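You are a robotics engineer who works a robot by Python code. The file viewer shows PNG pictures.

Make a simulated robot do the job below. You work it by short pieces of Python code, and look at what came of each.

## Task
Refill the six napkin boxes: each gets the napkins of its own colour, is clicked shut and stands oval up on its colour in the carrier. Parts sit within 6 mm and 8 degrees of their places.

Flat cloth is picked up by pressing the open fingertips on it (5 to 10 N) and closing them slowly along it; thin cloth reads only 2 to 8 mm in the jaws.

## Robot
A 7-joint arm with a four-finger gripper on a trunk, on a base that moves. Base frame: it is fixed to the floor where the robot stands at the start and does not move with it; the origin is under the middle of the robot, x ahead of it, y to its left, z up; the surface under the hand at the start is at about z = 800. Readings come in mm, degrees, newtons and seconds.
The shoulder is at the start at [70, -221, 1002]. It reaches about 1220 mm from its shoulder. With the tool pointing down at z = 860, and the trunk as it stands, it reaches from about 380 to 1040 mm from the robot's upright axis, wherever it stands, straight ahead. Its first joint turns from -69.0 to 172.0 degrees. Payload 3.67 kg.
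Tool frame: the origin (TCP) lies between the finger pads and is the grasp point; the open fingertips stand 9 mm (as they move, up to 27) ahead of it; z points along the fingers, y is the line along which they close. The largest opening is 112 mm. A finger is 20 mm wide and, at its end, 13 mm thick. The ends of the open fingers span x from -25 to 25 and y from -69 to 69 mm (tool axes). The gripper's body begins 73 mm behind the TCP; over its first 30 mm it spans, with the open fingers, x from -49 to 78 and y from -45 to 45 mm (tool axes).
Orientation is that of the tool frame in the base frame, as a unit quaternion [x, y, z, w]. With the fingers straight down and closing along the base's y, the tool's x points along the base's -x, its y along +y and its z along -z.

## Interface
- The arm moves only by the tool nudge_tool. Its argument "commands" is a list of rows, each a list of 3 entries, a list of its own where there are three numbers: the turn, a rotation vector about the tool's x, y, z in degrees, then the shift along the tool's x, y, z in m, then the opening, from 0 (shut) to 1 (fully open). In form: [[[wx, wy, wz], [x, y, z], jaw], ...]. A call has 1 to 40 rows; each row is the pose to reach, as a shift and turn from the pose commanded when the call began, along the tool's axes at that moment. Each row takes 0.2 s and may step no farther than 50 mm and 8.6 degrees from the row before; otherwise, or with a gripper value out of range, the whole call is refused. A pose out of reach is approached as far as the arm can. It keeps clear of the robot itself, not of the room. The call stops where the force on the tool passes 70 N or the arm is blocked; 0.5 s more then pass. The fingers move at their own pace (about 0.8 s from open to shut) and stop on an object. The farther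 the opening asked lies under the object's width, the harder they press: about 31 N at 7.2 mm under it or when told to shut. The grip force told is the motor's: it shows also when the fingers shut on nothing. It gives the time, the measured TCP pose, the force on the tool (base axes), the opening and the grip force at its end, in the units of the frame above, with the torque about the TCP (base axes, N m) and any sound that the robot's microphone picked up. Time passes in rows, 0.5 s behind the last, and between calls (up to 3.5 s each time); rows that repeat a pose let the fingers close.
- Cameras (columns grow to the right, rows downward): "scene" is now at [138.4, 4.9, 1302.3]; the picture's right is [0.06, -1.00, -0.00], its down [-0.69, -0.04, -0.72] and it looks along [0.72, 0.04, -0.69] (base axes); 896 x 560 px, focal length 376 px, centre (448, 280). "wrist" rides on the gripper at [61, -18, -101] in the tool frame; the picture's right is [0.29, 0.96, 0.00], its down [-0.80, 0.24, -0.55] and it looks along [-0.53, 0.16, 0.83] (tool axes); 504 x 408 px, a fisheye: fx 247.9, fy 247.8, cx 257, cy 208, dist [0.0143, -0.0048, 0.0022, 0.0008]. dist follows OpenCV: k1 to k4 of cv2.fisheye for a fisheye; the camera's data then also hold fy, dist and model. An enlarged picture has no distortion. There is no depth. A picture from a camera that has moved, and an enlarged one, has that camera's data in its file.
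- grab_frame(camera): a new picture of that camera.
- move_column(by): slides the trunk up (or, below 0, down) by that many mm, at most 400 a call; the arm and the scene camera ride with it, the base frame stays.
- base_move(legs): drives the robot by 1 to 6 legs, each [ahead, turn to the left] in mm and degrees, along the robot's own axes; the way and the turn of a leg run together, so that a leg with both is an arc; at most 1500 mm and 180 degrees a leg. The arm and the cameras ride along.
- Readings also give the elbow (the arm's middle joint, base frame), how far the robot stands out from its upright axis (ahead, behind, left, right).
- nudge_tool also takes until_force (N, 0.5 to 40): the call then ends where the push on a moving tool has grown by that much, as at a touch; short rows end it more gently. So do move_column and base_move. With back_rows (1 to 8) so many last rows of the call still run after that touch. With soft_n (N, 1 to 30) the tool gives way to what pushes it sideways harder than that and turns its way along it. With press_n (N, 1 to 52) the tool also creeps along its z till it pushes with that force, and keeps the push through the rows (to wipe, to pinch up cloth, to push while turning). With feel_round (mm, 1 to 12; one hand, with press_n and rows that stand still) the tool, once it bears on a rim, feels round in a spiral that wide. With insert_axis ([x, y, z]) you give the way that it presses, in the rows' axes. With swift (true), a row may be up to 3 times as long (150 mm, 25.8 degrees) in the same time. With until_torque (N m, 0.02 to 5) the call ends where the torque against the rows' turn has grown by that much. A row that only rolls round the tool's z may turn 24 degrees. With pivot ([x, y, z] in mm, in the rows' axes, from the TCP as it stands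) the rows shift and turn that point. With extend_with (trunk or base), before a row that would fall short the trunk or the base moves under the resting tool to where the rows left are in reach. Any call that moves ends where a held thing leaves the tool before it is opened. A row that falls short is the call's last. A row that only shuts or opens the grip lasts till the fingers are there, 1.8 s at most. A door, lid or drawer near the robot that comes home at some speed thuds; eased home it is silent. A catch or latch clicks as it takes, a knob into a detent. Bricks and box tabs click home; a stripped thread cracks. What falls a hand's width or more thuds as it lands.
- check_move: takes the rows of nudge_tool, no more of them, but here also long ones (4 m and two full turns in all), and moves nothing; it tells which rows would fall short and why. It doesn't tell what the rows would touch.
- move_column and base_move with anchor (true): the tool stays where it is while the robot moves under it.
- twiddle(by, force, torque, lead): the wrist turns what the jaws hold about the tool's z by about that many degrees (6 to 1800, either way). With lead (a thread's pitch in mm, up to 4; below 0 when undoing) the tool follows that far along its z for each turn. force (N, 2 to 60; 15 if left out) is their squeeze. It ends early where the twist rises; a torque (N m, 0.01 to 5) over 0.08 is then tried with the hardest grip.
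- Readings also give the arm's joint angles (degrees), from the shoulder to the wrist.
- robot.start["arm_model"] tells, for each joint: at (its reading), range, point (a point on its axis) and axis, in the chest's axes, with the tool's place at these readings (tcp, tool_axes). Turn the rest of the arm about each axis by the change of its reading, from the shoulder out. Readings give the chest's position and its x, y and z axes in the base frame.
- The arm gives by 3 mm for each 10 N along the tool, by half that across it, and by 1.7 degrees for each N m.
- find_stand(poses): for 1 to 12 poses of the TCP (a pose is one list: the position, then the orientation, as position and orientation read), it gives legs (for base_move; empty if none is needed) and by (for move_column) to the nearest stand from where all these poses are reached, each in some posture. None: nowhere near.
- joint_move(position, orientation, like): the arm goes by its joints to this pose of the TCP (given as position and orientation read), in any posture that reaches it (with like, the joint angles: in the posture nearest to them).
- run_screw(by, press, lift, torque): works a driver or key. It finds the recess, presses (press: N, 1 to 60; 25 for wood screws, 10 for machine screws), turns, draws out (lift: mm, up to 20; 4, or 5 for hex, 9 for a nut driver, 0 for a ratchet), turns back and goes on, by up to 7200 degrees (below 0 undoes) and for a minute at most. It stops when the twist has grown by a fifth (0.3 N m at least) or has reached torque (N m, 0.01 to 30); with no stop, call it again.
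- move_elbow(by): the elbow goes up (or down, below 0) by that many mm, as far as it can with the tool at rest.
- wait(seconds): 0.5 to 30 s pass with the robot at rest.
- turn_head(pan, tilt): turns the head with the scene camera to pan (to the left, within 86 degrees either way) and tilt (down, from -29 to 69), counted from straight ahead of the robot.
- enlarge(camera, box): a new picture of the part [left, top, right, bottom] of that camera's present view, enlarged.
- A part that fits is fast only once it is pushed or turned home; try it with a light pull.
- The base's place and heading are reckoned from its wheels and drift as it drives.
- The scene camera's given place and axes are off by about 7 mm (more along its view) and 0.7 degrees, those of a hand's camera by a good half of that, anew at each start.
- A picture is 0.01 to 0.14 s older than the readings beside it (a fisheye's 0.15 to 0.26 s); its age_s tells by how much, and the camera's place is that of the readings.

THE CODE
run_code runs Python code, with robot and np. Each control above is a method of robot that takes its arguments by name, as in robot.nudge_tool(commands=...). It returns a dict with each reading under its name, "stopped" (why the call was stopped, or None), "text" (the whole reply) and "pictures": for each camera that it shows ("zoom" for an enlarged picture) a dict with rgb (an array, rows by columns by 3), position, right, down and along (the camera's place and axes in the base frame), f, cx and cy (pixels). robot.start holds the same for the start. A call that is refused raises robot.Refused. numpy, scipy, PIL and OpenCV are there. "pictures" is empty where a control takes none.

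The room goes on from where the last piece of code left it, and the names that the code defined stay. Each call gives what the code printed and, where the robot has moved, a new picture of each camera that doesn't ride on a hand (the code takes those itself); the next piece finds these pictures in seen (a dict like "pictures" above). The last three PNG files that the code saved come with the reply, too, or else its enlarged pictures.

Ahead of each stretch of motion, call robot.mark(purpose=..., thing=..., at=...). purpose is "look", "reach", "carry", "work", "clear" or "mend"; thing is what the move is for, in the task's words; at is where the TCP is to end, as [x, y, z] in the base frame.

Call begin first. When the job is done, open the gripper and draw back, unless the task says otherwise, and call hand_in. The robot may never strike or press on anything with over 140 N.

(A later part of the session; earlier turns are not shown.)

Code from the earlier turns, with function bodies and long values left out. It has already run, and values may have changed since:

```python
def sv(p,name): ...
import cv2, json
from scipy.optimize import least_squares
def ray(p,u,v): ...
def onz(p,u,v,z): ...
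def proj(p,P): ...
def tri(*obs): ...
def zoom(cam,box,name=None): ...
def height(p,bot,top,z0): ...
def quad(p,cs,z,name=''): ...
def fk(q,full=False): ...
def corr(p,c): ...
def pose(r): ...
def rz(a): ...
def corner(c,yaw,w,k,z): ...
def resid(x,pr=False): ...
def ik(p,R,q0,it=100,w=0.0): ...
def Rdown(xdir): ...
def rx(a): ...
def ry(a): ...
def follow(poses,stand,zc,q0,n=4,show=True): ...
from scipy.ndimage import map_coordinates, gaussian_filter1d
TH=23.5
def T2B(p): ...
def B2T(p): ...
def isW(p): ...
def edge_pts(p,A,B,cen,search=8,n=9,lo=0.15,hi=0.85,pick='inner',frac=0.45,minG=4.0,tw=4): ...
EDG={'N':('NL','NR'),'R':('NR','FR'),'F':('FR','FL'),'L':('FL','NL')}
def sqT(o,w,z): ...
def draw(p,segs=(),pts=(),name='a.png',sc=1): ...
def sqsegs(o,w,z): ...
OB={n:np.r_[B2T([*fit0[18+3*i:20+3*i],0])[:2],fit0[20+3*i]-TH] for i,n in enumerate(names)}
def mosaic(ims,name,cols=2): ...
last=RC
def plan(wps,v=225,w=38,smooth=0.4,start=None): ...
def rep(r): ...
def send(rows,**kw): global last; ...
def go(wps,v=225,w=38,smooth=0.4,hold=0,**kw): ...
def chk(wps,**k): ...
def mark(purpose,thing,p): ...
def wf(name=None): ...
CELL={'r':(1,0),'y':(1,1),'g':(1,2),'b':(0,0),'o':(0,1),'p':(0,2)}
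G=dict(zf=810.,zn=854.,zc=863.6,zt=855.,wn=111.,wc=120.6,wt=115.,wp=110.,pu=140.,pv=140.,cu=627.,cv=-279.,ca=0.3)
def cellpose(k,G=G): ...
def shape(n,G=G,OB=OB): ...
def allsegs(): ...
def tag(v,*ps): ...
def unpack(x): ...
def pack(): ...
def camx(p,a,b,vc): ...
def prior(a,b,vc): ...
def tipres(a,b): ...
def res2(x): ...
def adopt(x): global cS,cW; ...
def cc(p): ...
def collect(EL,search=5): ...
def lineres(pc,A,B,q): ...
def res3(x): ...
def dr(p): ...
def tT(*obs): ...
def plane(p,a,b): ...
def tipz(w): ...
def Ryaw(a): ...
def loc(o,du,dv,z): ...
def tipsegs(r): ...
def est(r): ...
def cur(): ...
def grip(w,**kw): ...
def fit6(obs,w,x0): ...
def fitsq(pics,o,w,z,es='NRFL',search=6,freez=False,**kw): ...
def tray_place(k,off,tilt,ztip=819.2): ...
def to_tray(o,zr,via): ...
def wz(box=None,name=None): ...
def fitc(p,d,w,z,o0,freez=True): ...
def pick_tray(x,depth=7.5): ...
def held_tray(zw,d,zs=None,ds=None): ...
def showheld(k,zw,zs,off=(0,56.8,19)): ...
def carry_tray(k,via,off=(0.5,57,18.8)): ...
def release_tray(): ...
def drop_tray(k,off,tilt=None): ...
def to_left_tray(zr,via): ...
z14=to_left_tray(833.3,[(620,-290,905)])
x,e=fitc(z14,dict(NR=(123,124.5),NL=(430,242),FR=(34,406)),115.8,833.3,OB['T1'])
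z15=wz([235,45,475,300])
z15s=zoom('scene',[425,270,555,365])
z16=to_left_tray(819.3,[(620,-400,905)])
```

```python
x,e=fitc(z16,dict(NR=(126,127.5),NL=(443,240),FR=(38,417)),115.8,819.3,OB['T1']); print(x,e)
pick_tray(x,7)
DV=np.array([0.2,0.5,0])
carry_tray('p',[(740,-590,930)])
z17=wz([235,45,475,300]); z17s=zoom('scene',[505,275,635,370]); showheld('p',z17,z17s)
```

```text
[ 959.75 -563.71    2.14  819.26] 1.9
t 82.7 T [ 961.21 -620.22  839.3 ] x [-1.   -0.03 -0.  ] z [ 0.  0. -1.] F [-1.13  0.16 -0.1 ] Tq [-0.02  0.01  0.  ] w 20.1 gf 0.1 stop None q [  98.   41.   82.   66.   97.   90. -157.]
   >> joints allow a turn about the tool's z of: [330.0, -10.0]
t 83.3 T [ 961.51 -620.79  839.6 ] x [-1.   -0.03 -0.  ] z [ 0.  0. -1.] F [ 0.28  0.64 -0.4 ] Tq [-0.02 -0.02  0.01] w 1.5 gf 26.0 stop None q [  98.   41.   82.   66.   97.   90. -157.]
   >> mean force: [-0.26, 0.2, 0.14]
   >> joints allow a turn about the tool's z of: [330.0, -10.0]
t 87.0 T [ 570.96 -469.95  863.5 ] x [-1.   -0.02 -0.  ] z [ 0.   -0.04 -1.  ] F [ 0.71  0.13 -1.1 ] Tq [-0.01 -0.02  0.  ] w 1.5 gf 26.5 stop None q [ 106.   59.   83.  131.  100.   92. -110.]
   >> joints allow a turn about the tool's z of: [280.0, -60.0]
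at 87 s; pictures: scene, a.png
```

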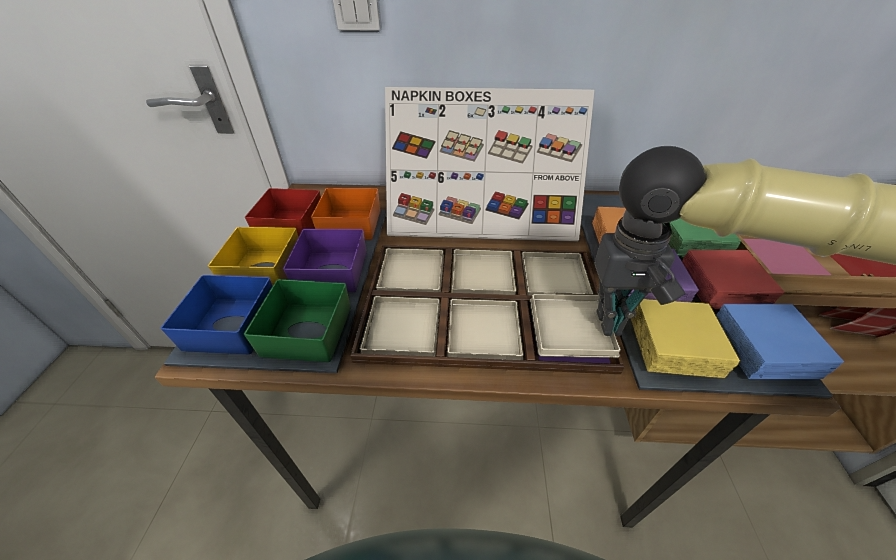

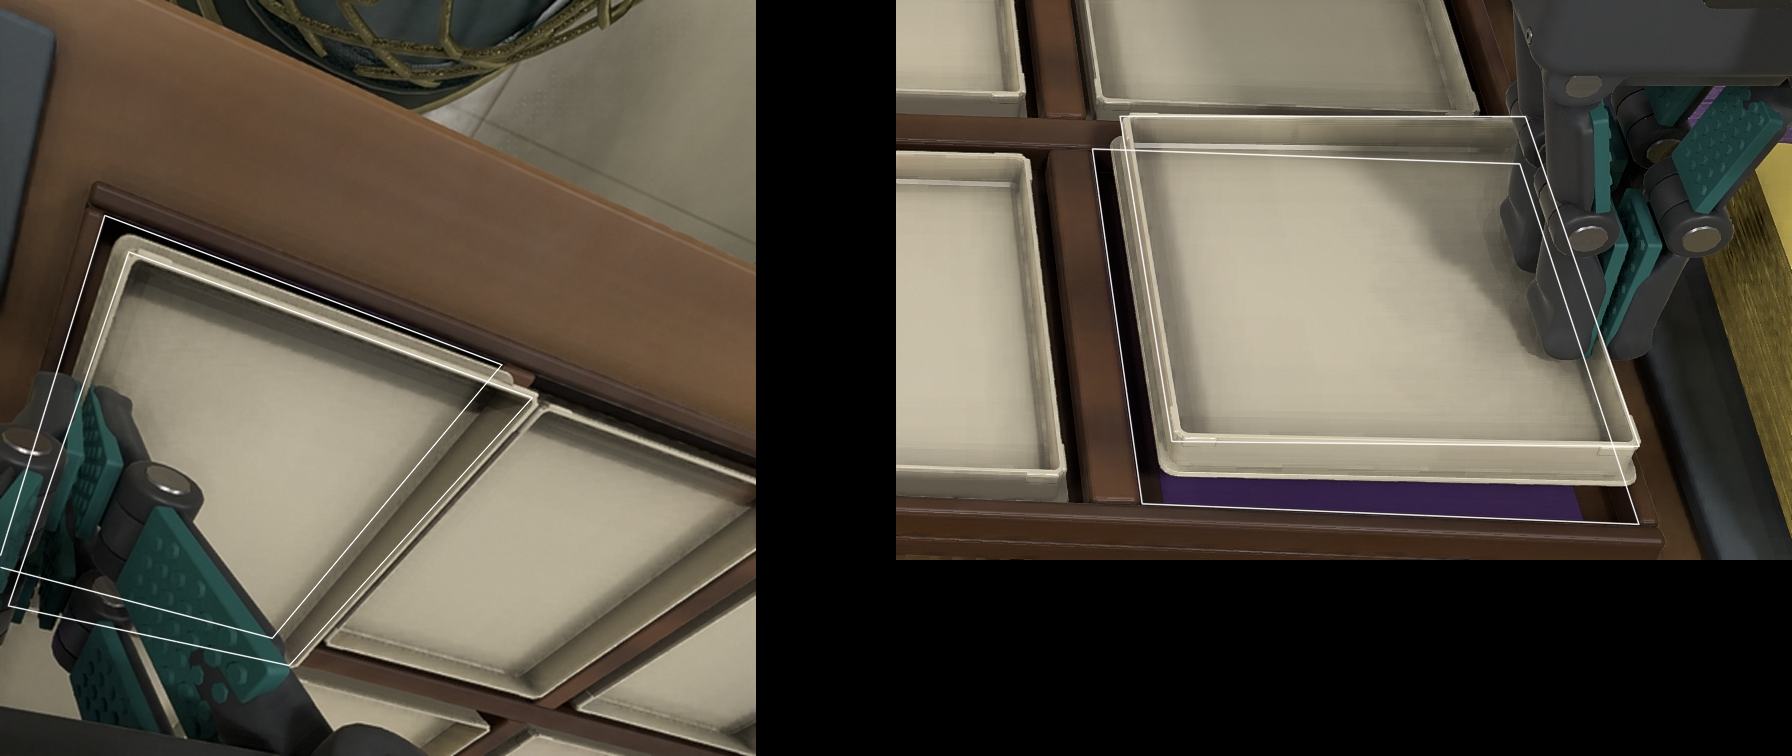

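```python
DV=np.array([-0.2,0.3,0]); drop_tray('p',[0.4,57,18])
def to_napkin(n,via,first=22):
    o=OB[n]; p,R=cur(); pg=np.array([o[0],o[1],G['zn']+9+9])
    mark('reach',dict(G='green',Y='yellow',R='red',P='purple',O='orange',B='blue')[n]+' napkins',[o[0],o[1],G['zn']-14])
    go([(p+[0,0,first],None,None,110)]+list(via)+[(pg+[0,0,28],Ryaw(o[2]),112),(pg,None,None,80)])
to_napkin('G',[((580,-475,920),Ryaw(1.5),30),((720,-610,925),None,112)])
zG=wz([120,30,420,300]); draw(cc(zG),sqsegs(OB['G'],G['wn'],G['zn'])+tipsegs(last),name='a.png',sc=2); wf('b.png')
zT=zoom('scene',[345,230,635,385],'c.png')
```

```text
t 88.2 T [ 571.62 -472.2   845.4 ] x [-1.   -0.02 -0.  ] z [ 0.   -0.05 -1.  ] F [0.89 1.03 0.8 ] Tq [-0.02  0.03  0.  ] w 1.5 gf 26.4 stop None q [ 105.   59.   81.  131.   98.   91. -110.]
   >> joints allow a turn about the tool's z of: [280.0, -60.0]
t 89.2 T [ 571.99 -471.6   846.6 ] x [-1.   -0.02 -0.  ] z [ 0.   -0.06 -1.  ] F [-0.76  0.    1.  ] Tq [0.02 0.   0.02] w 12.3 gf 0.1 stop None q [ 105.   59.   81.  132.   98.   91. -110.]
   >> joints allow a turn about the tool's z of: [280.0, -60.0]
t 92.6 T [ 826.28 -704.84  878.2 ] x [-1.   -0.04 -0.  ] z [ 0.  0. -1.] F [ 0.31 -0.03 -0.8 ] Tq [-0.03 -0.01  0.01] w 111.8 gf 0.2 stop None q [ 104.   59.   82.   88.   97.   94. -153.]
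   >> joints allow a turn about the tool's z of: [320.0, -10.0]
at 93 s; pictures: scene, a.png, b.png, c.png
```

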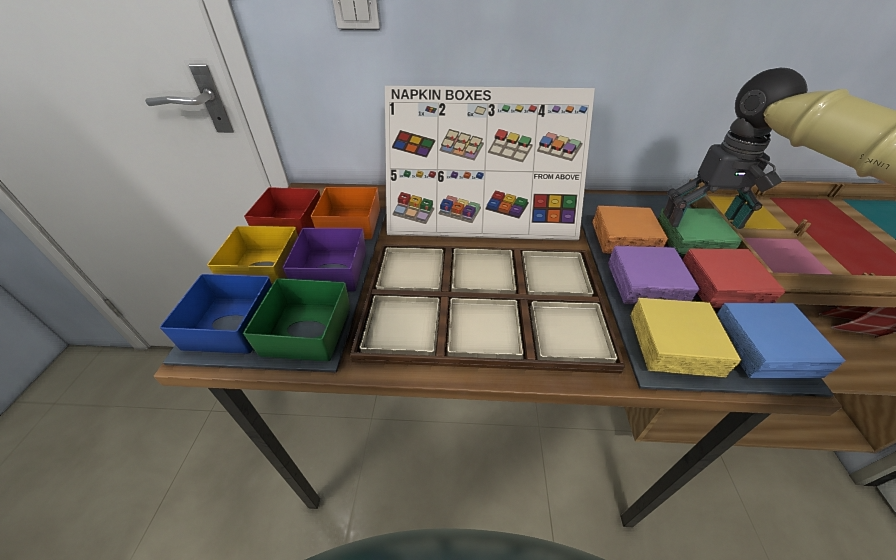

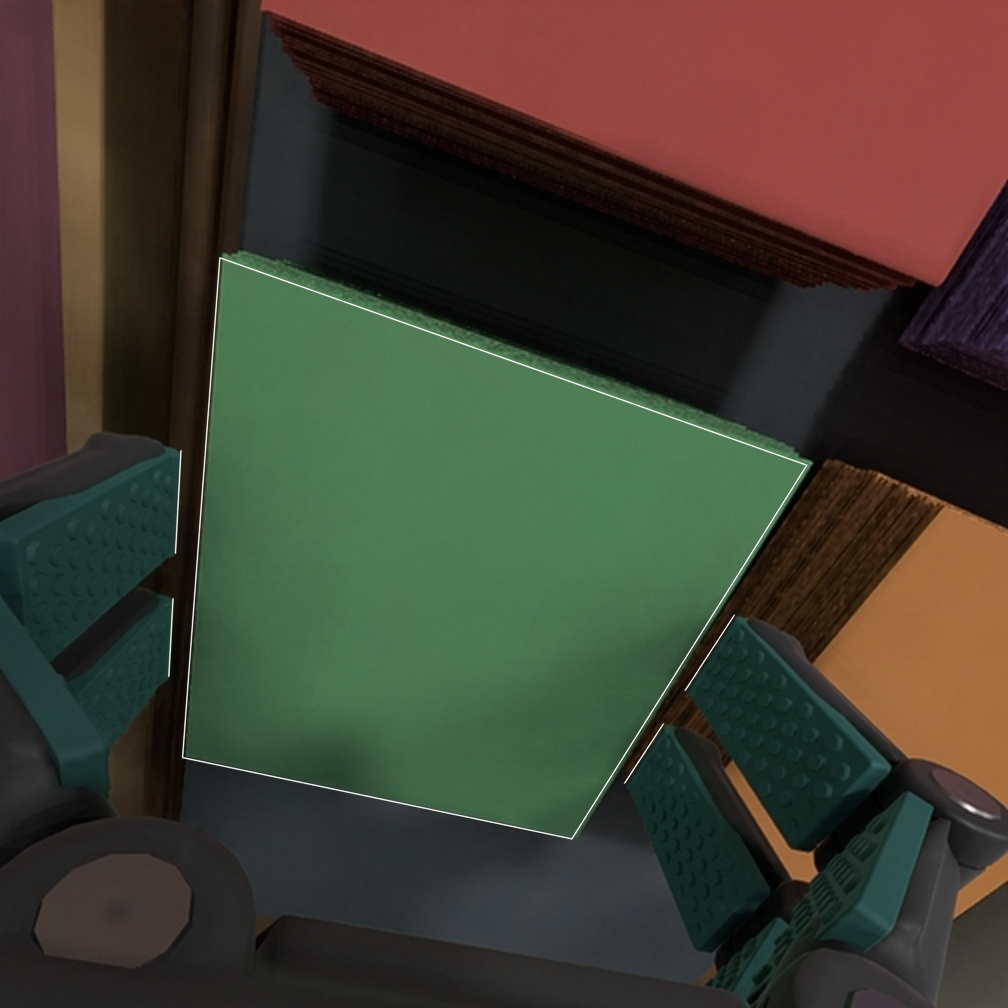

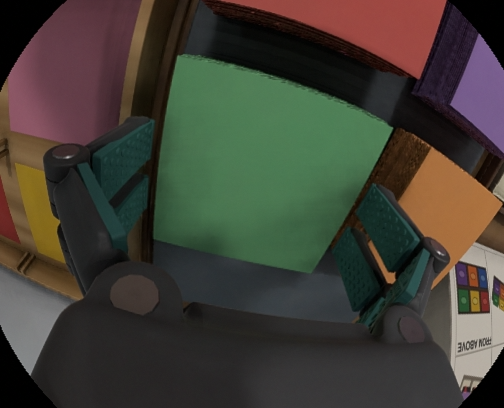

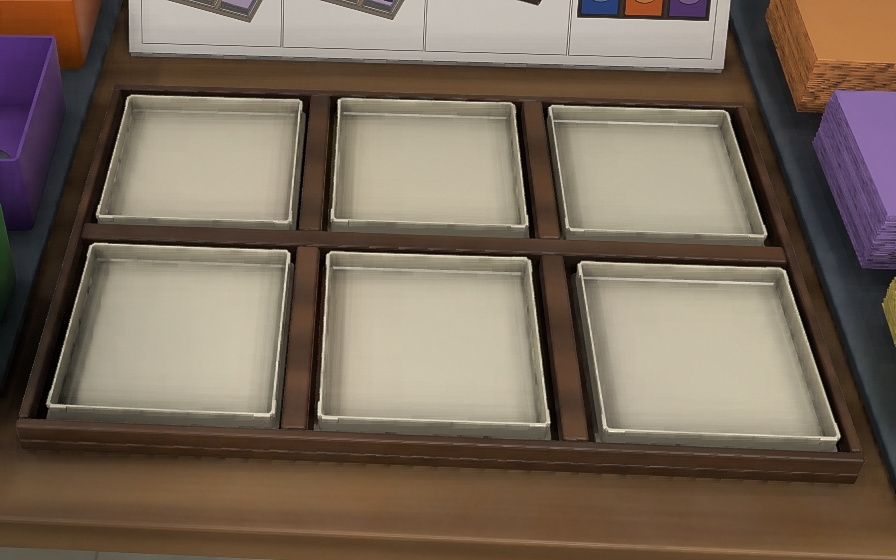

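```python
zL=wz([325,175,395,270],'b.png'); zR=wz([125,110,185,215],'c.png')
o,z,md,obs=fitsq([zG],OB['G'],G['wn'],G['zn'],freez=True); p,R=cur()
print(o,z,md,'tool',p,np.degrees(np.arctan2(-R[1,0],-R[0,0])),'rel',R.T@(np.r_[o[:2],z]-p))
def intool(pic,uv,zt):
    o_,d=ray(cc(pic),*uv); P,R=pic['tool']; o_=R.T@(B2T(o_)-P); d=R.T@B2T(d); return o_+d*(zt-o_[2])/d[2]
for _,pc,e,q in obs: print(e,np.array([intool(zG,u,p[2]-z)[:2] for u in q]).T)
# fingertip end edges
Rb=rz(TH)@R
for sy in (1,-1):
    for a,b in ((7,23),(-23,-7)):
        A=T2B(p)+Rb@np.array([a,sy*56,9]); B=T2B(p)+Rb@np.array([b,sy*56,9]); c=T2B(p)+Rb@np.array([(a+b)/2,sy*56,-10])
        pic=zL if sy>0 else zR
        q=edge_pts(cc(pic),A,B,c,search=14,n=5,pick='max'); print(sy,np.array([intool(pic,u,9)[:2] for u in q]).T.tolist() if q else None)
```

```text
[ 825.16 -703.15    2.19] 863.7430927861102 0.19 tool [ 826.46 -704.77  878.59] 2.042386258128056 rel [ 1.25  1.6  14.85]
N [[ 55.82  55.72  55.78  55.59  55.64  55.52  55.8   55.71  55.55]
 [ 39.53  30.03  20.51  11.     1.46  -8.08 -17.6  -27.14 -36.72]]
R [[ 39.15  29.6   20.06  10.51   0.96  -8.59 -18.12 -27.66 -37.21]
 [-53.11 -53.08 -53.03 -53.   -52.99 -52.97 -52.91 -52.87 -52.87]]
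F [[-53.08 -53.05 -53.08 -53.01 -52.86 -52.91 -52.91 -52.87 -52.83]
 [-36.37 -26.84 -17.31  -7.78   1.72  11.25  20.76  30.27  39.77]]
L [[-36.59 -27.08 -17.58  -8.05   1.48  11.01  20.53  30.03  39.54]
 [ 56.22  56.18  56.2   56.1   56.04  55.95  55.88  55.94  55.94]]
1 [[9.529202325888853, 11.792763712429739, 15.068110376153705, 17.897249723000137, 20.67758975744956], [55.56263834943046, 57.41197117737593, 55.757976658888495, 55.64562306578971, 55.70986713542891]]
1 [[-20.512984580529718, -17.714403321254196, -14.911905841708872, -12.11374356391687, -9.227665784554603], [55.76505934889606, 55.764440313221215, 55.752808071037634, 55.753118122898954, 55.496668730459774]]
-1 [[9.437140385013713, 12.236670798456544, 15.035682555710345, 17.832822076211038, 20.633119015900036], [-55.84866533265763, -55.851139697484825, -55.855693095581415, -55.86775602039505, -55.86705499752057]]
-1 [[-20.552962955928848, -17.75281564862979, -14.953895582398346, -12.15516670509598, -9.356129693313946], [-55.800275873216194, -55.80043406468366, -55.80576140816389, -55.81184975459548, -55.81660288676314]]
at 93 s; pictures: b.png, c.png
```

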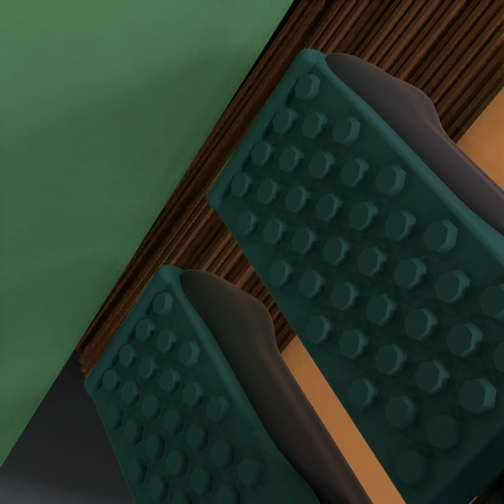

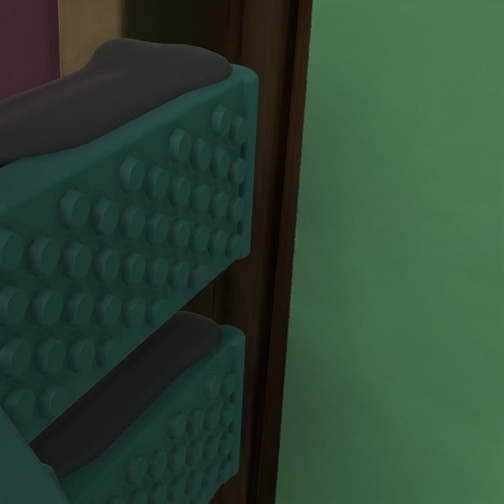

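```python
def meas_napkin(n):
    zz=wz([120,30,420,300]); o,z,md,obs=fitsq([zz],OB[n],G['wn'],G['zn'],freez=True,search=9); p,R=cur()
    rel=R.T@(np.r_[o[:2],z]-p); print(n,o,round(z,1),md,'rel',rel,'dyaw',round(o[2]-np.degrees(np.arctan2(-R[1,0],-R[0,0])),2))
    draw(cc(zz),sqsegs(o,G['wn'],z),[x for _,_,_,q in obs for x in q],name='a.png',sc=1.5)
    return o,z,rel
def down_napkin(o,z,depth=22):
    p,R=cur(); Rn=Ryaw(o[2])
    go([((o[0],o[1],z+9+4),Rn,112,10),((o[0],o[1],z+9-3),None,None,15),((o[0],o[1],z+9-depth),None,None,25)],smooth=0.2,until_force=4)
down_napkin(o,z)
meas_napkin('G');
```

```text
t 94.8 T [ 825.06 -702.13  850.5 ] x [-1.   -0.04 -0.  ] z [ 0.  0. -1.] F [-0.61 -0.39 -0.5 ] Tq [0.01 0.05 0.  ] w 111.8 gf 0.1 stop None q [ 102.   59.   81.   89.   96.   91. -153.]
   >> joints allow a turn about the tool's z of: [320.0, -20.0]
G [ 825.35 -702.13    2.14] 863.3 0.13 rel [ -0.3   -0.18 -12.46] dyaw 0.1
at 95 s; pictures: scene, a.png
```

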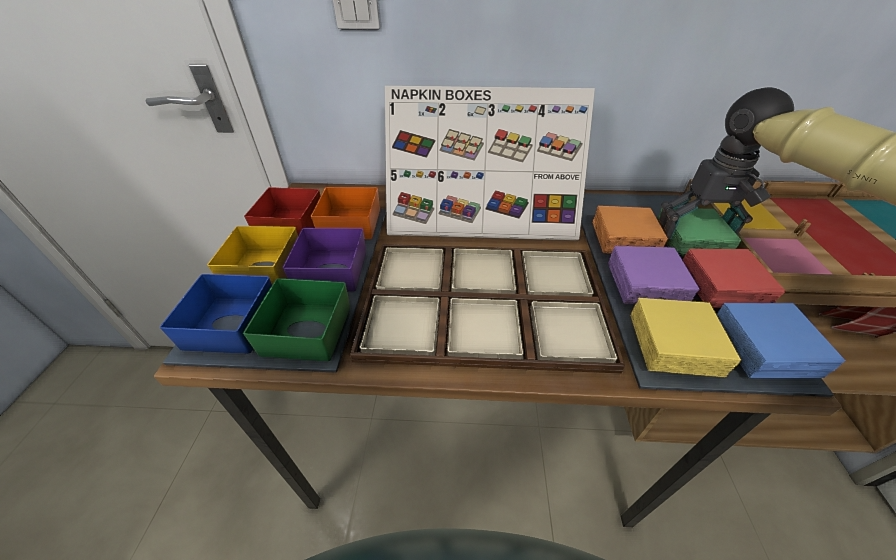

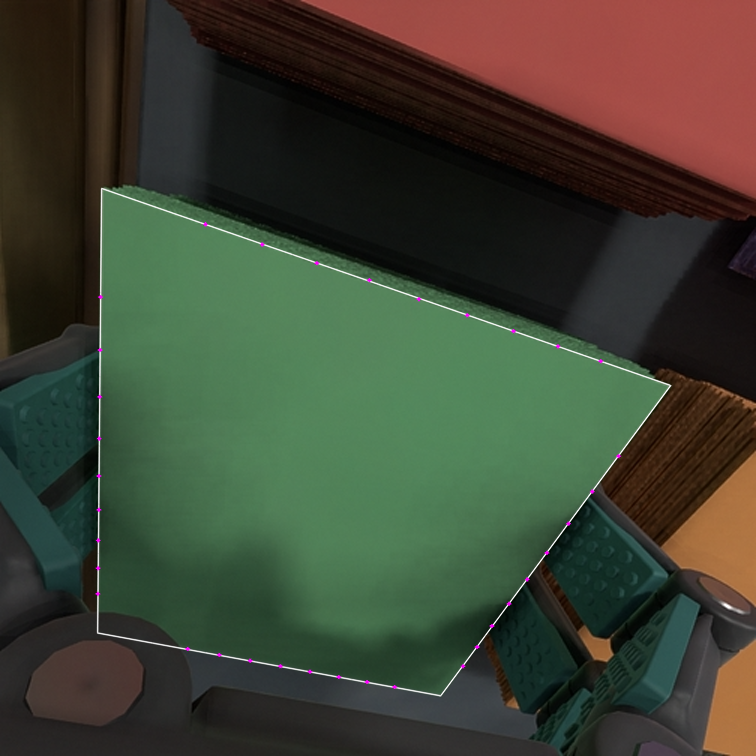

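```python
def rim_pts(p,A,B,cen,search=8,n=9,lo=0.15,hi=0.85,tw=4,wpx=5):
    img=p['rgb'].astype(float).mean(2); H,Wd=img.shape
    a,b,c=proj(p,[A,B,cen]); L=np.linalg.norm(b-a); t=(b-a)/L; nn=np.array([-t[1],t[0]])
    if nn@(a-c)<0: nn=-nn
    out=[]; ss=np.arange(-search-3,search+wpx+3.01,0.25)
    for f in np.linspace(lo,hi,n):
        m=proj(p,A*(1-f)+B*f)[0]; Gd=m[None,None]+ss[:,None,None]*nn+np.arange(-tw,tw+1)[None,:,None]*t
        if Gd[...,0].min()<1 or Gd[...,1].min()<1 or Gd[...,0].max()>Wd-2 or Gd[...,1].max()>H-2: continue
        pr=map_coordinates(img,[Gd[...,1]-0.5,Gd[...,0]-0.5],order=1).mean(1)
        sm=gaussian_filter1d(pr,3); g=gaussian_filter1d(pr,3,order=1); rid=sm-gaussian_filter1d(pr,wpx*4)
        k=np.where(np.abs(ss+1)<=search)[0]; i=k[np.argmax((sm+rid)[k])]
        j=i+np.argmin(g[i:i+int(wpx*4)])
        if g[j]*4<-2: out.append(m+ss[j]*nn)
    return out
def fitrim(pics,o,w,z,es='NRFL',search=8,freew=False,freez=False,wpx=5):
    o=np.array(o,float)
    for it in range(2):
        c=sqT(o,w,z); cen=T2B([o[0],o[1],z]); obs=[]
        for p in pics:
            pc=cc(p)
            for e in es:
                q=rim_pts(pc,c[EDG[e][0]],c[EDG[e][1]],cen,search=search if it==0 else 5,wpx=wpx)
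                if len(q)>=3: obs.append((p,pc,e,np.array(q)))
        x0=np.r_[o,w,z]
        def f(x):
            c=sqT(x[:3],x[3],x[4]); return np.r_[np.concatenate([lineres(pc,c[EDG[e][0]],c[EDG[e][1]],q) for p,pc,e,q in obs]),(x-x0)/[10,10,10,5 if freew else .001,5 if freez else .001]]
        s=least_squares(f,x0,loss='soft_l1',f_scale=0.5); o=s.x[:3]; w,z=s.x[3:]
    return o,w,z,round(float(np.median(np.abs(s.fun))),2),obs
def cellzoom(k,z=820,h=85,name=None):
    c=cellpose(k); uv=proj(cc(seen['scene']),[T2B(loc(c,a*h,b*h,zz)) for a in (1,-1) for b in (1,-1) for zz in (807,z)])
    return zoom('scene',np.r_[uv.min(0),uv.max(0)],name)
TR={}; ims=[]
for k in CELL:
    zz=cellzoom(k); o,w,z,md,obs=fitrim([zz],cellpose(k),115.8,820.5,search=14,freew=True,wpx=7); TR[k]=o; print(k,o,o-cellpose(k),round(w,2),md)
    ims.append(draw(cc(zz),sqsegs(o,w,z),[x for _,_,_,q in obs for x in q],name=None))
mosaic(ims,'a.png',2)
```

```text
r [ 702.01 -133.21    1.36] [-2.83 -0.95  0.21] 114.75 0.12
y [ 708.2  -272.48    1.17] [ 0.56 -0.05  0.02] 115.06 0.31
g [ 709.6  -410.28    1.1 ] [-0.86  2.32 -0.05] 114.85 0.08
b [ 564.83 -137.23    1.02] [ 0.01 -2.15 -0.13] 114.82 0.06
o [ 568.   -274.58    1.45] [0.37 0.66 0.3 ] 115.08 0.26
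p [ 569.75 -416.88    1.36] [-0.68 -1.47  0.21] 114.86 0.08
at 95 s; pictures: a.png
```

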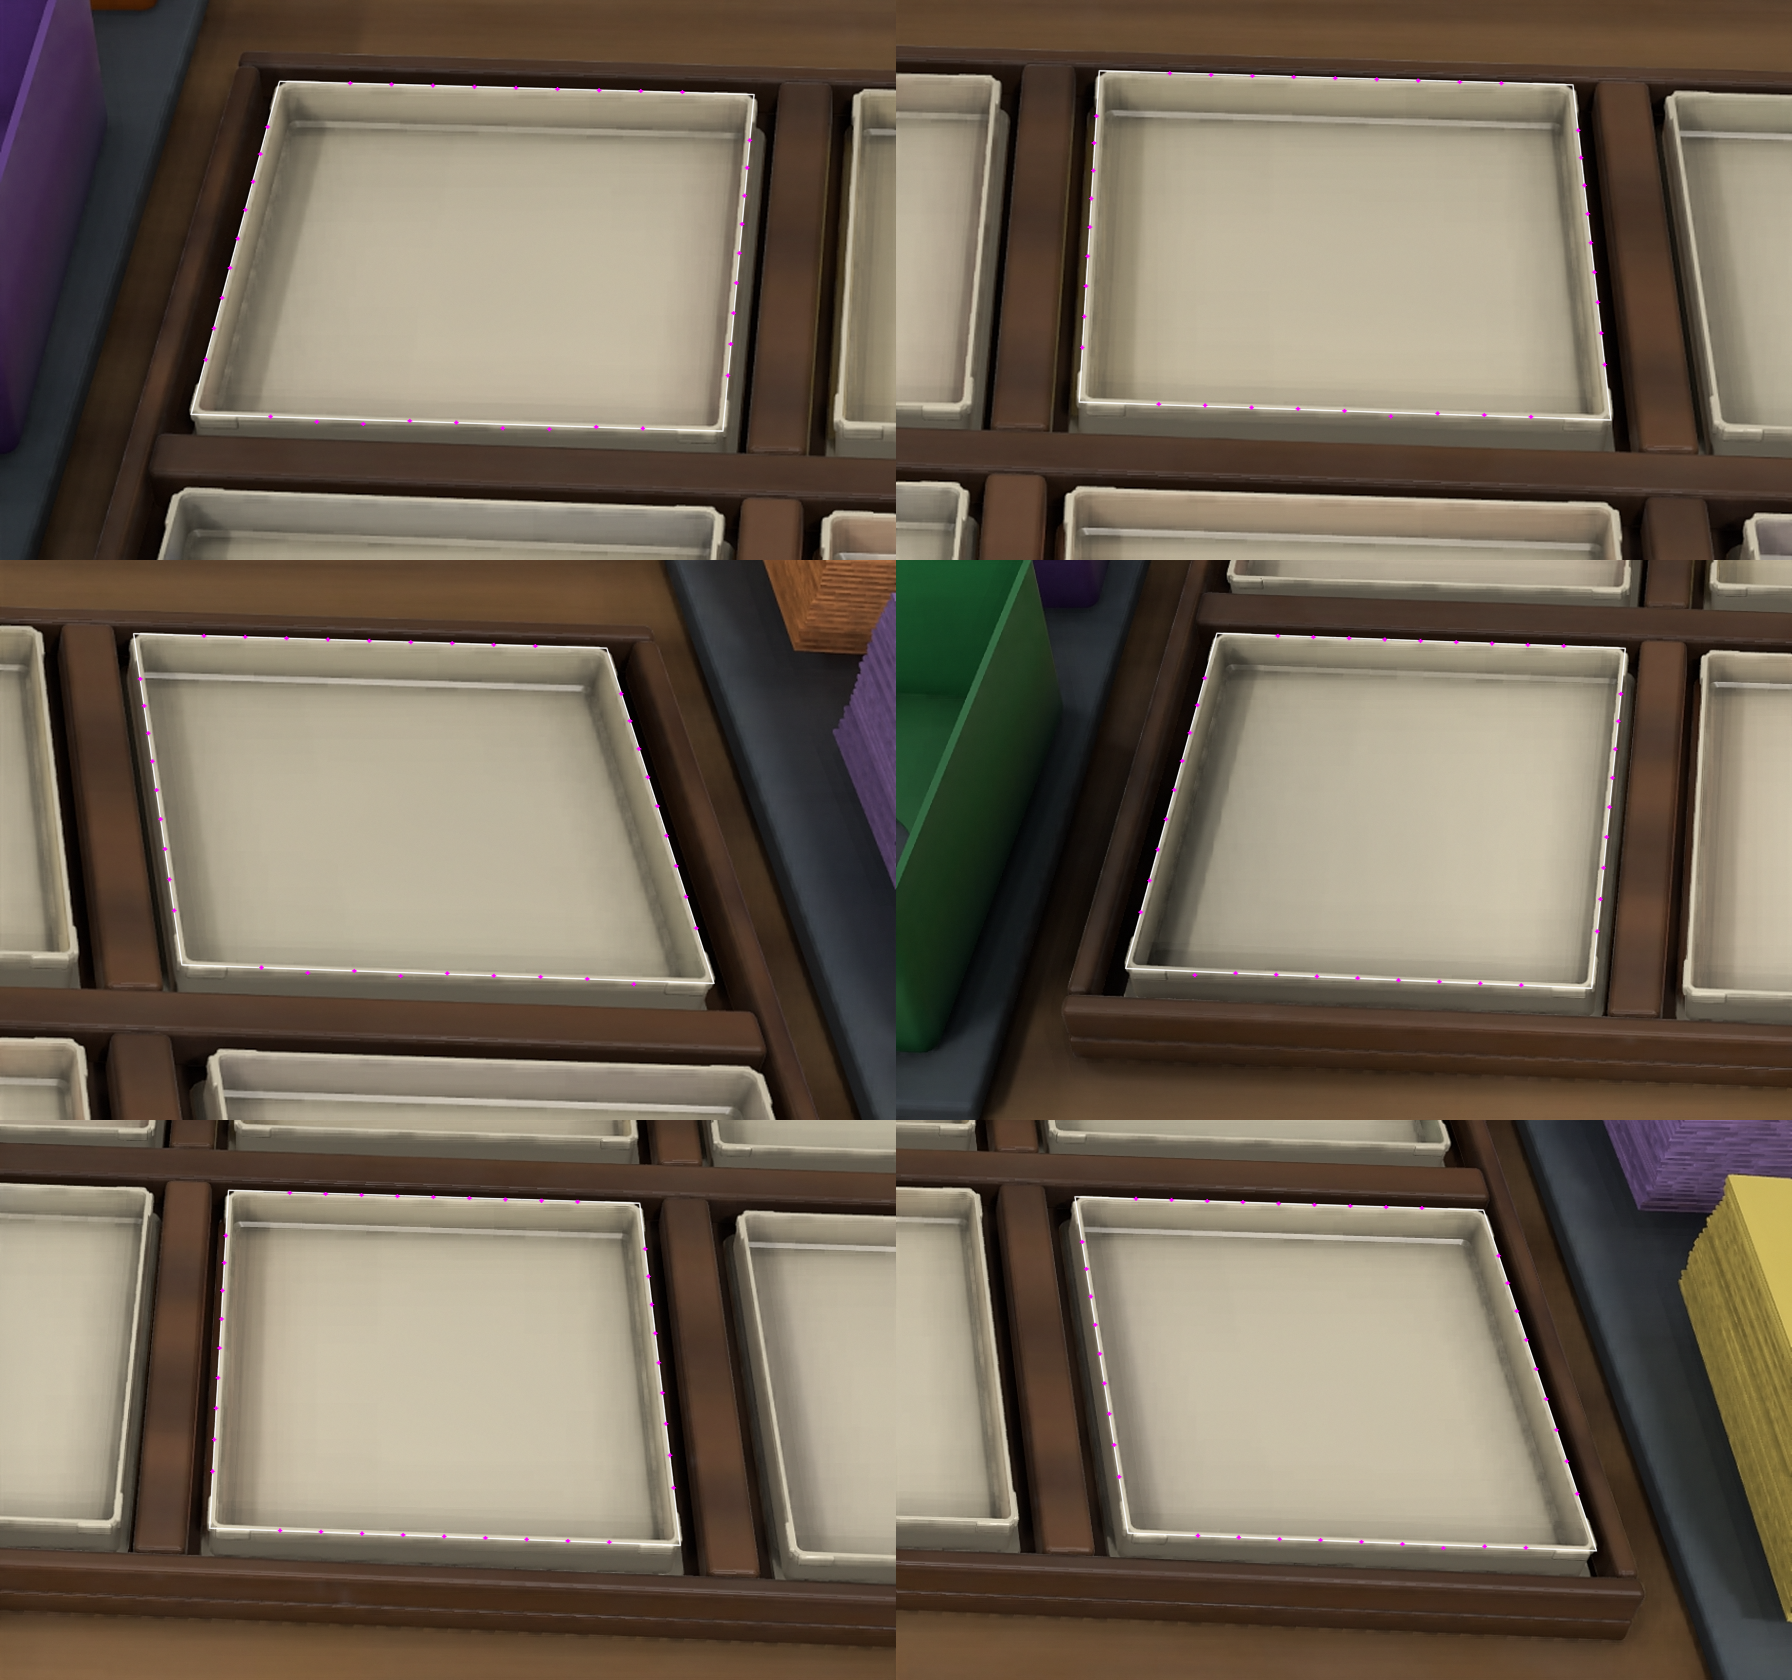

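```python
NAME=dict(G='green',Y='yellow',R='red',P='purple',O='orange',B='blue')
def held_napkin(zz=None):
    if zz is None: zz=wz([120,30,420,300])
    p,R=cur(); c=p+R@[0,0,-12.5]
    o,z,md,obs=fitsq([zz],[c[0],c[1],np.degrees(np.arctan2(-R[1,0],-R[0,0]))],G['wn'],c[2],freez=True,search=12)
    rel=R.T@(np.r_[o[:2],z]-p); dy=o[2]-np.degrees(np.arctan2(-R[1,0],-R[0,0])); print('held',o,round(z,1),md,'rel',rel,'dyaw',round(dy,2)); return rel,dy,zz,obs
def carry_napkin(n,via):
    k=n.lower(); t=TR[k]
    grip(104); rel,dy,_,_=held_napkin(); p,R=cur(); Rt=Ryaw(t[2]-dy)
    tg=np.array([t[0],t[1],820.5+5+42.5])-Rt@rel
    mark('carry',NAME[n]+' napkins into the base on '+NAME[n],tg-[0,0,17])
    go([(p+[0,0,14],None,None,60),(np.r_[p[:2],912],None,None,160)]+[(v_,Rt,None) for v_ in via]+[(np.r_[tg[0],tg[1]-4,905],Rt,None),(tg,None,None,90)])
carry_napkin('G',[(790,-640,922),(722,-490,922)])
rel,dy,zz,obs=held_napkin(); zw=wz([170,0,440,200]); zs=cellzoom('g',870,95)
def napsegs(rel,dy):
    p,R=cur(); R=R@rz(-dy); S=[]
    for dz in (0,42.5):
        cs=[T2B(p+cur()[1]@rel+R@[a*54.5,b*54.5,dz]) for a,b in ((1,1),(1,-1),(-1,-1),(-1,1))]; S+=[(cs[i],cs[(i+1)%4]) for i in range(4)]
    return S
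def traysegs(): return [s_ for k in TR for s_ in sqsegs(TR[k],114.9,820.5)]
draw(cc(zw),traysegs()+napsegs(rel,dy)[:4],name='a.png',sc=2); draw(cc(zs),traysegs()+napsegs(rel,dy),name='b.png');
```

```text
t 95.7 T [ 824.7  -702.19  850.9 ] x [-1.   -0.04 -0.  ] z [ 0.  0. -1.] F [0.03 1.08 2.2 ] Tq [-0.02 -0.   -0.04] w 109.9 gf 23.7 stop None q [ 102.   59.   81.   89.   96.   91. -153.]
   >> mean force: [0.26, 0.28, 0.46]
   >> joints allow a turn about the tool's z of: [320.0, -20.0]
held [ 822.7  -701.88    2.15] 863.6 0.38 rel [  1.85   0.54 -12.58] dyaw 0.11
t 99.0 T [ 711.92 -412.6   855.  ] x [-1.   -0.01  0.  ] z [-0. -0. -1.] F [ 0.45  0.79 -0.7 ] Tq [-0.01  0.01 -0.02] w 109.9 gf 24.1 stop None q [ 103.   46.   83.  112.   99.   89. -116.]
   >> joints allow a turn about the tool's z of: [290.0, -50.0]
held [ 709.5  -411.8     0.85] 868.1 0.61 rel [  2.51   0.41 -12.71] dyaw -0.02
at 99 s; pictures: scene, a.png, b.png
```

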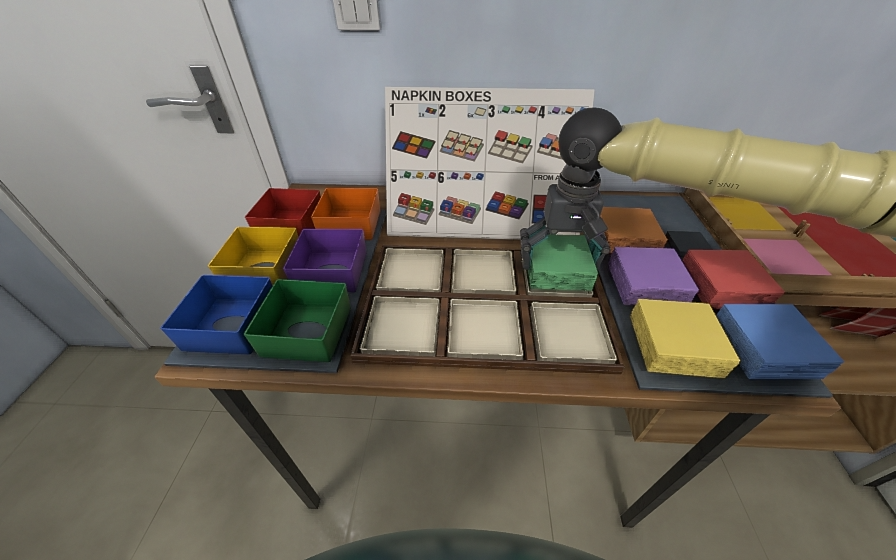

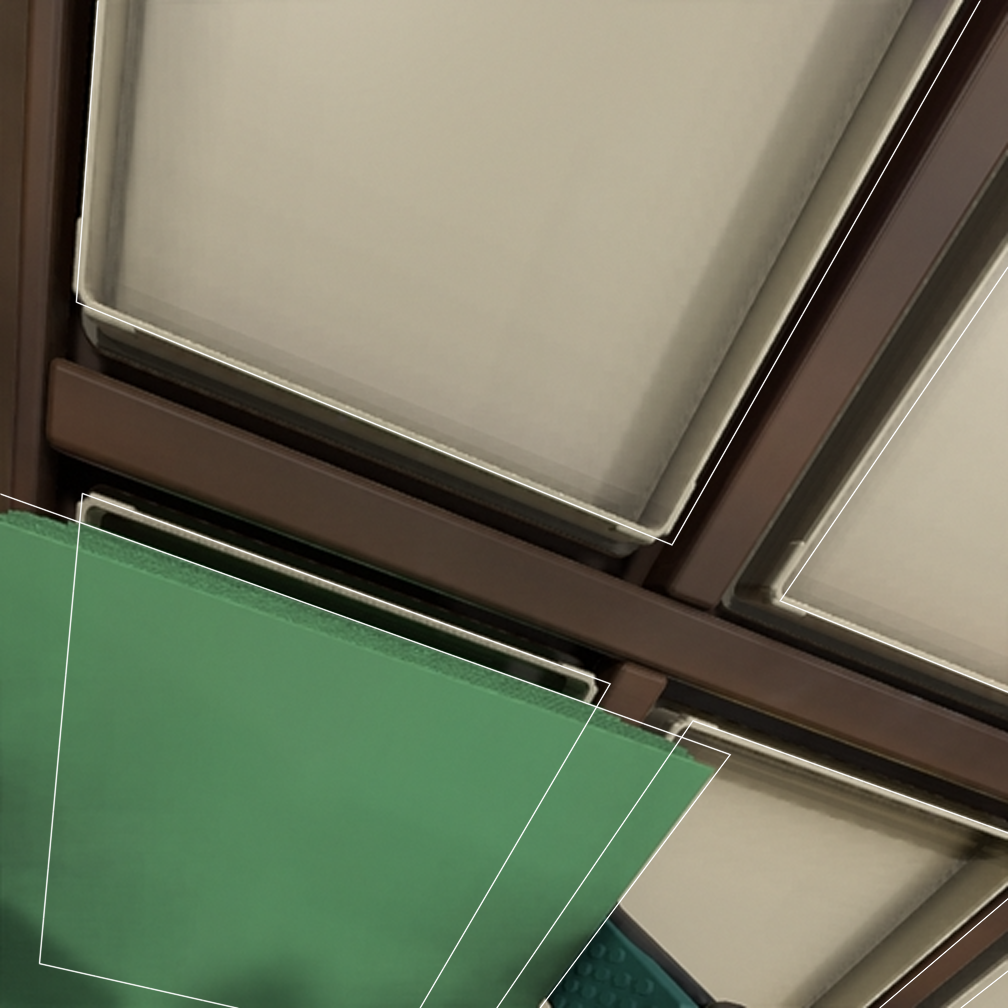

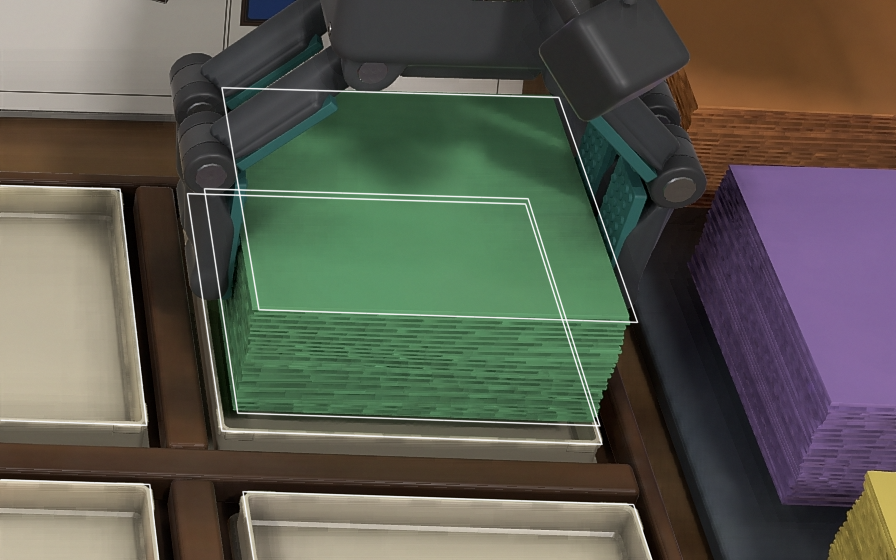

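```python
def held_napkin(zz=None):
    if zz is None: zz=wz([120,30,420,300])
    p,R=cur(); c=p+R@[0,0,-12.5]; yaw=np.degrees(np.arctan2(-R[1,0],-R[0,0]))
    o,z,md,obs=fitsq([zz],[c[0],c[1],yaw],G['wn'],c[2],es='RFL',freez=True,search=14)
    rel=R.T@(np.r_[o[:2],z]-p); dy=o[2]-yaw; print('held',md,'rel',rel,'dyaw',round(dy,2)); return rel,dy,zz,obs
def inhull(pc,pts3,q,margin=6):
    h=cv2.convexHull(proj(pc,pts3).astype(np.float32)); return np.array([cv2.pointPolygonTest(h,(float(a),float(b)),True)>-margin for a,b in q])
FULL=set()
def locate(zws,occl,keys=None,show='a.png',extra=()):
    """shift (du,dv,dz,dyaw) of the mapped rims as the wrist camera sees them now"""
    p,R=cur(); x=np.zeros(4)
    def mv(P,x): return T2B(p+rz(x[3])@(B2T(P)-p)+x[:3])
    for it,se in enumerate((10,5)):
        obs=[]
        for zw in zws:
            pc=cc(zw)
            for k in (keys or TR):
                c=sqT(TR[k],114.9,820.5); cen=T2B([TR[k][0],TR[k][1],820.5])
                for e in 'NRFL':
                    A,B=c[EDG[e][0]],c[EDG[e][1]]
                    if min((A-pc['position'])@pc['along'],(B-pc['position'])@pc['along'])<20: continue
                    q=rim_pts(pc,mv(A,x),mv(B,x),mv(cen,x),search=se,n=13,lo=0.14,hi=0.86,wpx=6)
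                    if not q: continue
                    q=np.array(q)
                    for oc in occl:
                        if len(q): q=q[~inhull(pc,oc,q)]
                    if len(q): obs.append((zw,pc,A,B,q))
        f=lambda x: np.r_[np.concatenate([lineres(pc,mv(A,x),mv(B,x),q) for _,pc,A,B,q in obs]),x/[3,3,2,0.3]]
        s=least_squares(f,x,loss='soft_l1',f_scale=0.5); x=s.x
    print('shift',x,'n',len(s.fun),'med',np.median(np.abs(s.fun)).round(2))
    if show: mosaic([draw(cc(zw),[(mv(A,x),mv(B,x)) for A,B in traysegs()]+list(extra),[u for z_,_,_,_,q in obs if z_ is zw for u in q],name=None,sc=1.5) for zw in zws],show,len(zws))
    return x,lambda P: B2T(mv(T2B(P),x))
def boxpts(o,w,z0,z1): return [v for z in (z0,z1) for v in sqT(o,w,z).values()]
rel,dy,zz,obs=held_napkin()
def nap_occl(rel,dy): return [[a for a,b in napsegs(rel,dy)]]+[boxpts(TR[k],110,815,851) for k in FULL]
xs,mvf=locate([zw],nap_occl(rel,dy),keys='gpoy',extra=napsegs(rel,dy)[:4])
p,R=cur(); print('napkin',p+R@rel,'tray',mvf([*TR['g'][:2],820.5]))
c=p+R@rel; print('scene says',fitsq([zs],[c[0],c[1],0.9],G['wn'],c[2]+1,es='NRL',search=10)[:3],fitrim([zs],TR['g'],114.9,820.5,es='NL',wpx=7)[:4])
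```

```text
held 0.11 rel [  0.32   0.3  -12.14] dyaw 0.11
shift [-0.19 -0.94 -2.26 -0.01] n 67 med 0.15
napkin [ 711.69 -411.88  867.5 ] tray [ 709.4  -411.22  818.24]
scene says (array([ 709.55, -409.92,    0.97]), np.float64(868.5039072609167), 0.29) (array([ 708.62, -409.32,    1.62]), np.float64(114.90000000907963), np.float64(820.4999999884274), 0.29)
at 99 s; pictures: a.png
```

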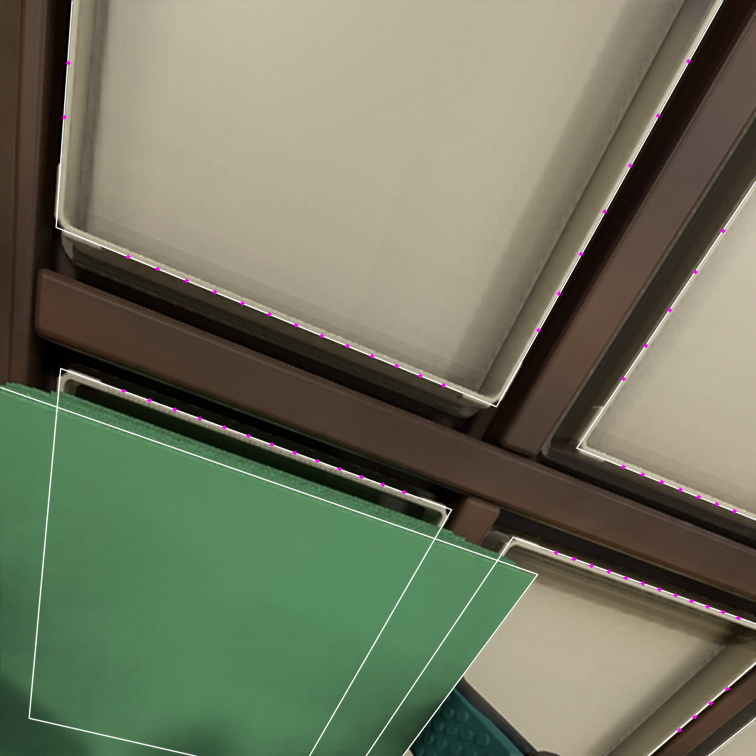

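```python
zq=wz([195,70,330,150],'a.png'); pc=cc(zq); p,R=cur()
sg=napsegs(rel,dy); cen=T2B(p+R@rel)
for nm,(A,B),zt,pick in (('top',sg[0],rel[2],'inner'),('bottom',sg[4],rel[2]+42.5,'max')):
    q=edge_pts(pc,A,B,cen,search=9,n=15,pick=pick,minG=0.6,frac=0.15,tw=10)
    print(nm,np.array([intool(zq,u,zt)[:2] for u in q]).T)
c=sqT(TR['g'],114.9,820.5); q=rim_pts(pc,T2B(mvf(B2T(c['NL']))),T2B(mvf(B2T(c['NR']))),cen,search=6,wpx=10)
print('rim',np.array([intool(zq,u,p[2]-818.3)[:2] for u in q]).T); print(R)
```

```text
top [[ 54.07  54.07  54.07  54.06  54.05  54.37  54.36  54.35]
 [  5.7    0.22  -5.26 -10.73 -16.21 -21.65 -27.12 -32.58]]
bottom [[ 55.11  55.1   55.09  55.08  55.07  55.06  55.04  55.06  55.08  55.11  55.14  55.17]
 [ 21.97  16.53  11.09   5.64   0.2   -5.24 -10.69 -16.13 -21.57 -27.01 -32.44 -37.87]]
rim [[ 60.04  60.01  59.97  59.93  59.89  59.88  59.84]
 [ 21.01  10.96   0.92  -9.11 -19.15 -29.17 -39.19]]
[[-1.   -0.02 -0.  ]
 [-0.02  1.   -0.  ]
 [ 0.   -0.   -1.  ]]
at 99 s; pictures: a.png
```

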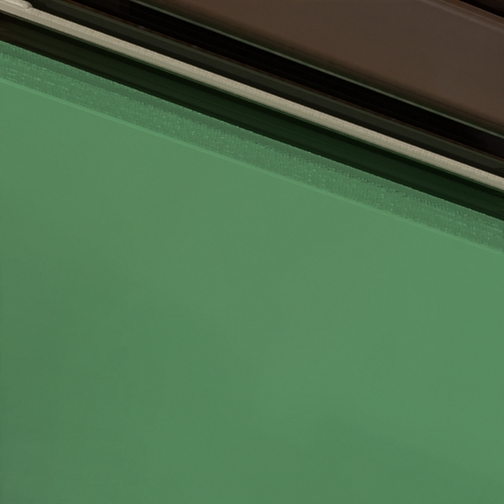

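```python
def lower_napkin(tc,yaw,rel,dy):
    """tc: centre of the base's rim as seen now"""
    Rt=Ryaw(yaw-dy); base=np.array(tc)-Rt@rel+[0,0,42.5]
    go([(base+[0,0,3],Rt,None,10),(base+[0,0,-4],None,None,15),(base+[0,0,-13],None,None,20)],smooth=0.2,until_force=4)
    print('depth below rim',base[2]-cur()[0][2])
tc=mvf([*TR['g'][:2],820.5])
lower_napkin(tc,TR['g'][2],np.array([0.1,0.2,rel[2]]),0.0)
zs=cellzoom('g',870,95,'a.png'); zq=wz([170,0,440,200],'b.png')
```

```text
t 101.2 T [ 708.92 -410.97  840.  ] x [-1.   -0.03  0.  ] z [-0. -0. -1.] F [-0.12  0.49 -0.7 ] Tq [-0.    0.02 -0.02] w 109.9 gf 24.5 stop stopped in row 8: the force on the tool changed by as much as was asked; the commanded pose now lies on the row's line, as far along as the tool got q [ 102.   47.   82.  112.   98.   88. -116.]
   >> joints allow a turn about the tool's z of: [290.0, -50.0]
   >> stopped in row 8: the force on the tool changed by as much as was asked; the commanded pose now lies on the row's line, as far along as the tool got
depth below rim 8.254354049903554
at 101 s; pictures: scene, a.png, b.png
```

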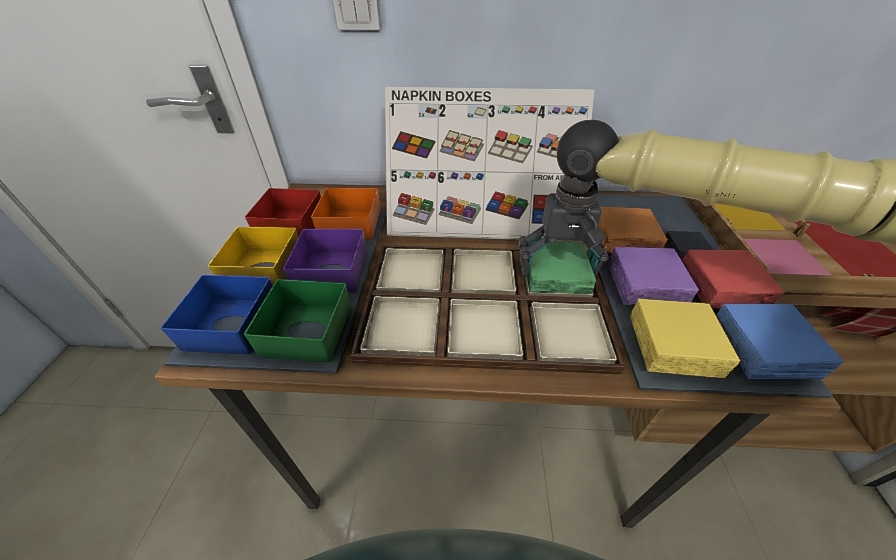

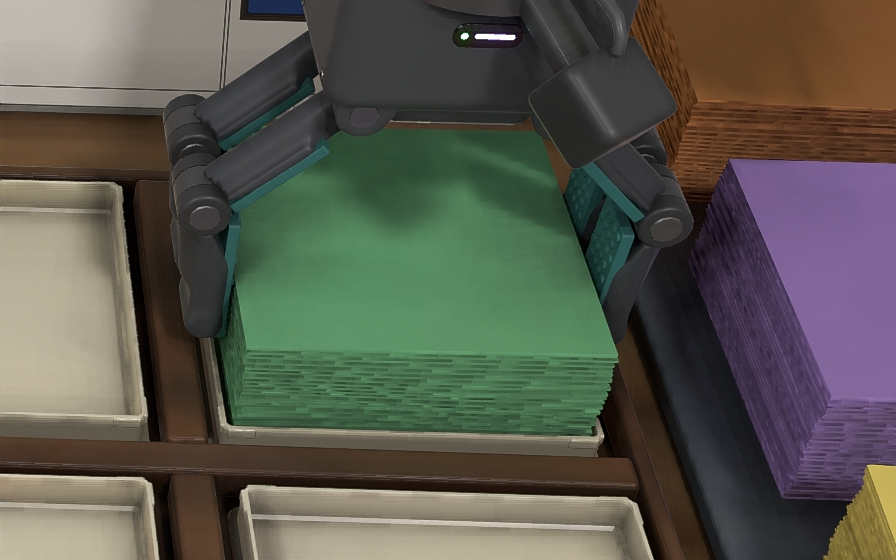

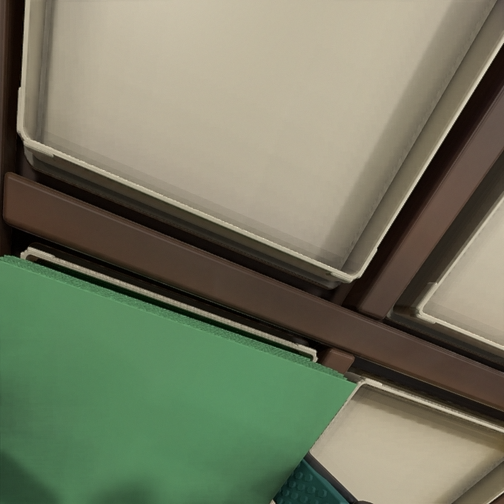

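```python
rel,dy,zz,obs=held_napkin(); xs,mvf=locate([zq],nap_occl(rel,dy),keys='gpoy',extra=napsegs(rel,dy)[:4])
p,R=cur(); print('napkin',p+R@rel,'tray',mvf([*TR['g'][:2],820.5]))
c=p+R@rel; print('scene says',fitsq([zs],[c[0]-1,c[1]+1,1.1],G['wn'],c[2]+1,es='NRL',search=12,freez=True)[:3])
print('tray inner depth',height(cc(zT),(345,110),(337,98),809),height(cc(zT),(584,277),(579,262),809))
```

```text
held 0.09 rel [  0.14   0.35 -12.25] dyaw 0.2
shift [-0.79  2.16 -3.17 -0.17] n 51 med 0.78
napkin [ 709.09 -410.79  852.6 ] tray [ 708.81 -408.13  817.33]
scene says (array([ 707.94, -410.36,    1.45]), np.float64(851.8765872195473), 0.32)
tray inner depth 10.172873328718197 11.061104709388019
at 101 s; pictures: a.png
```

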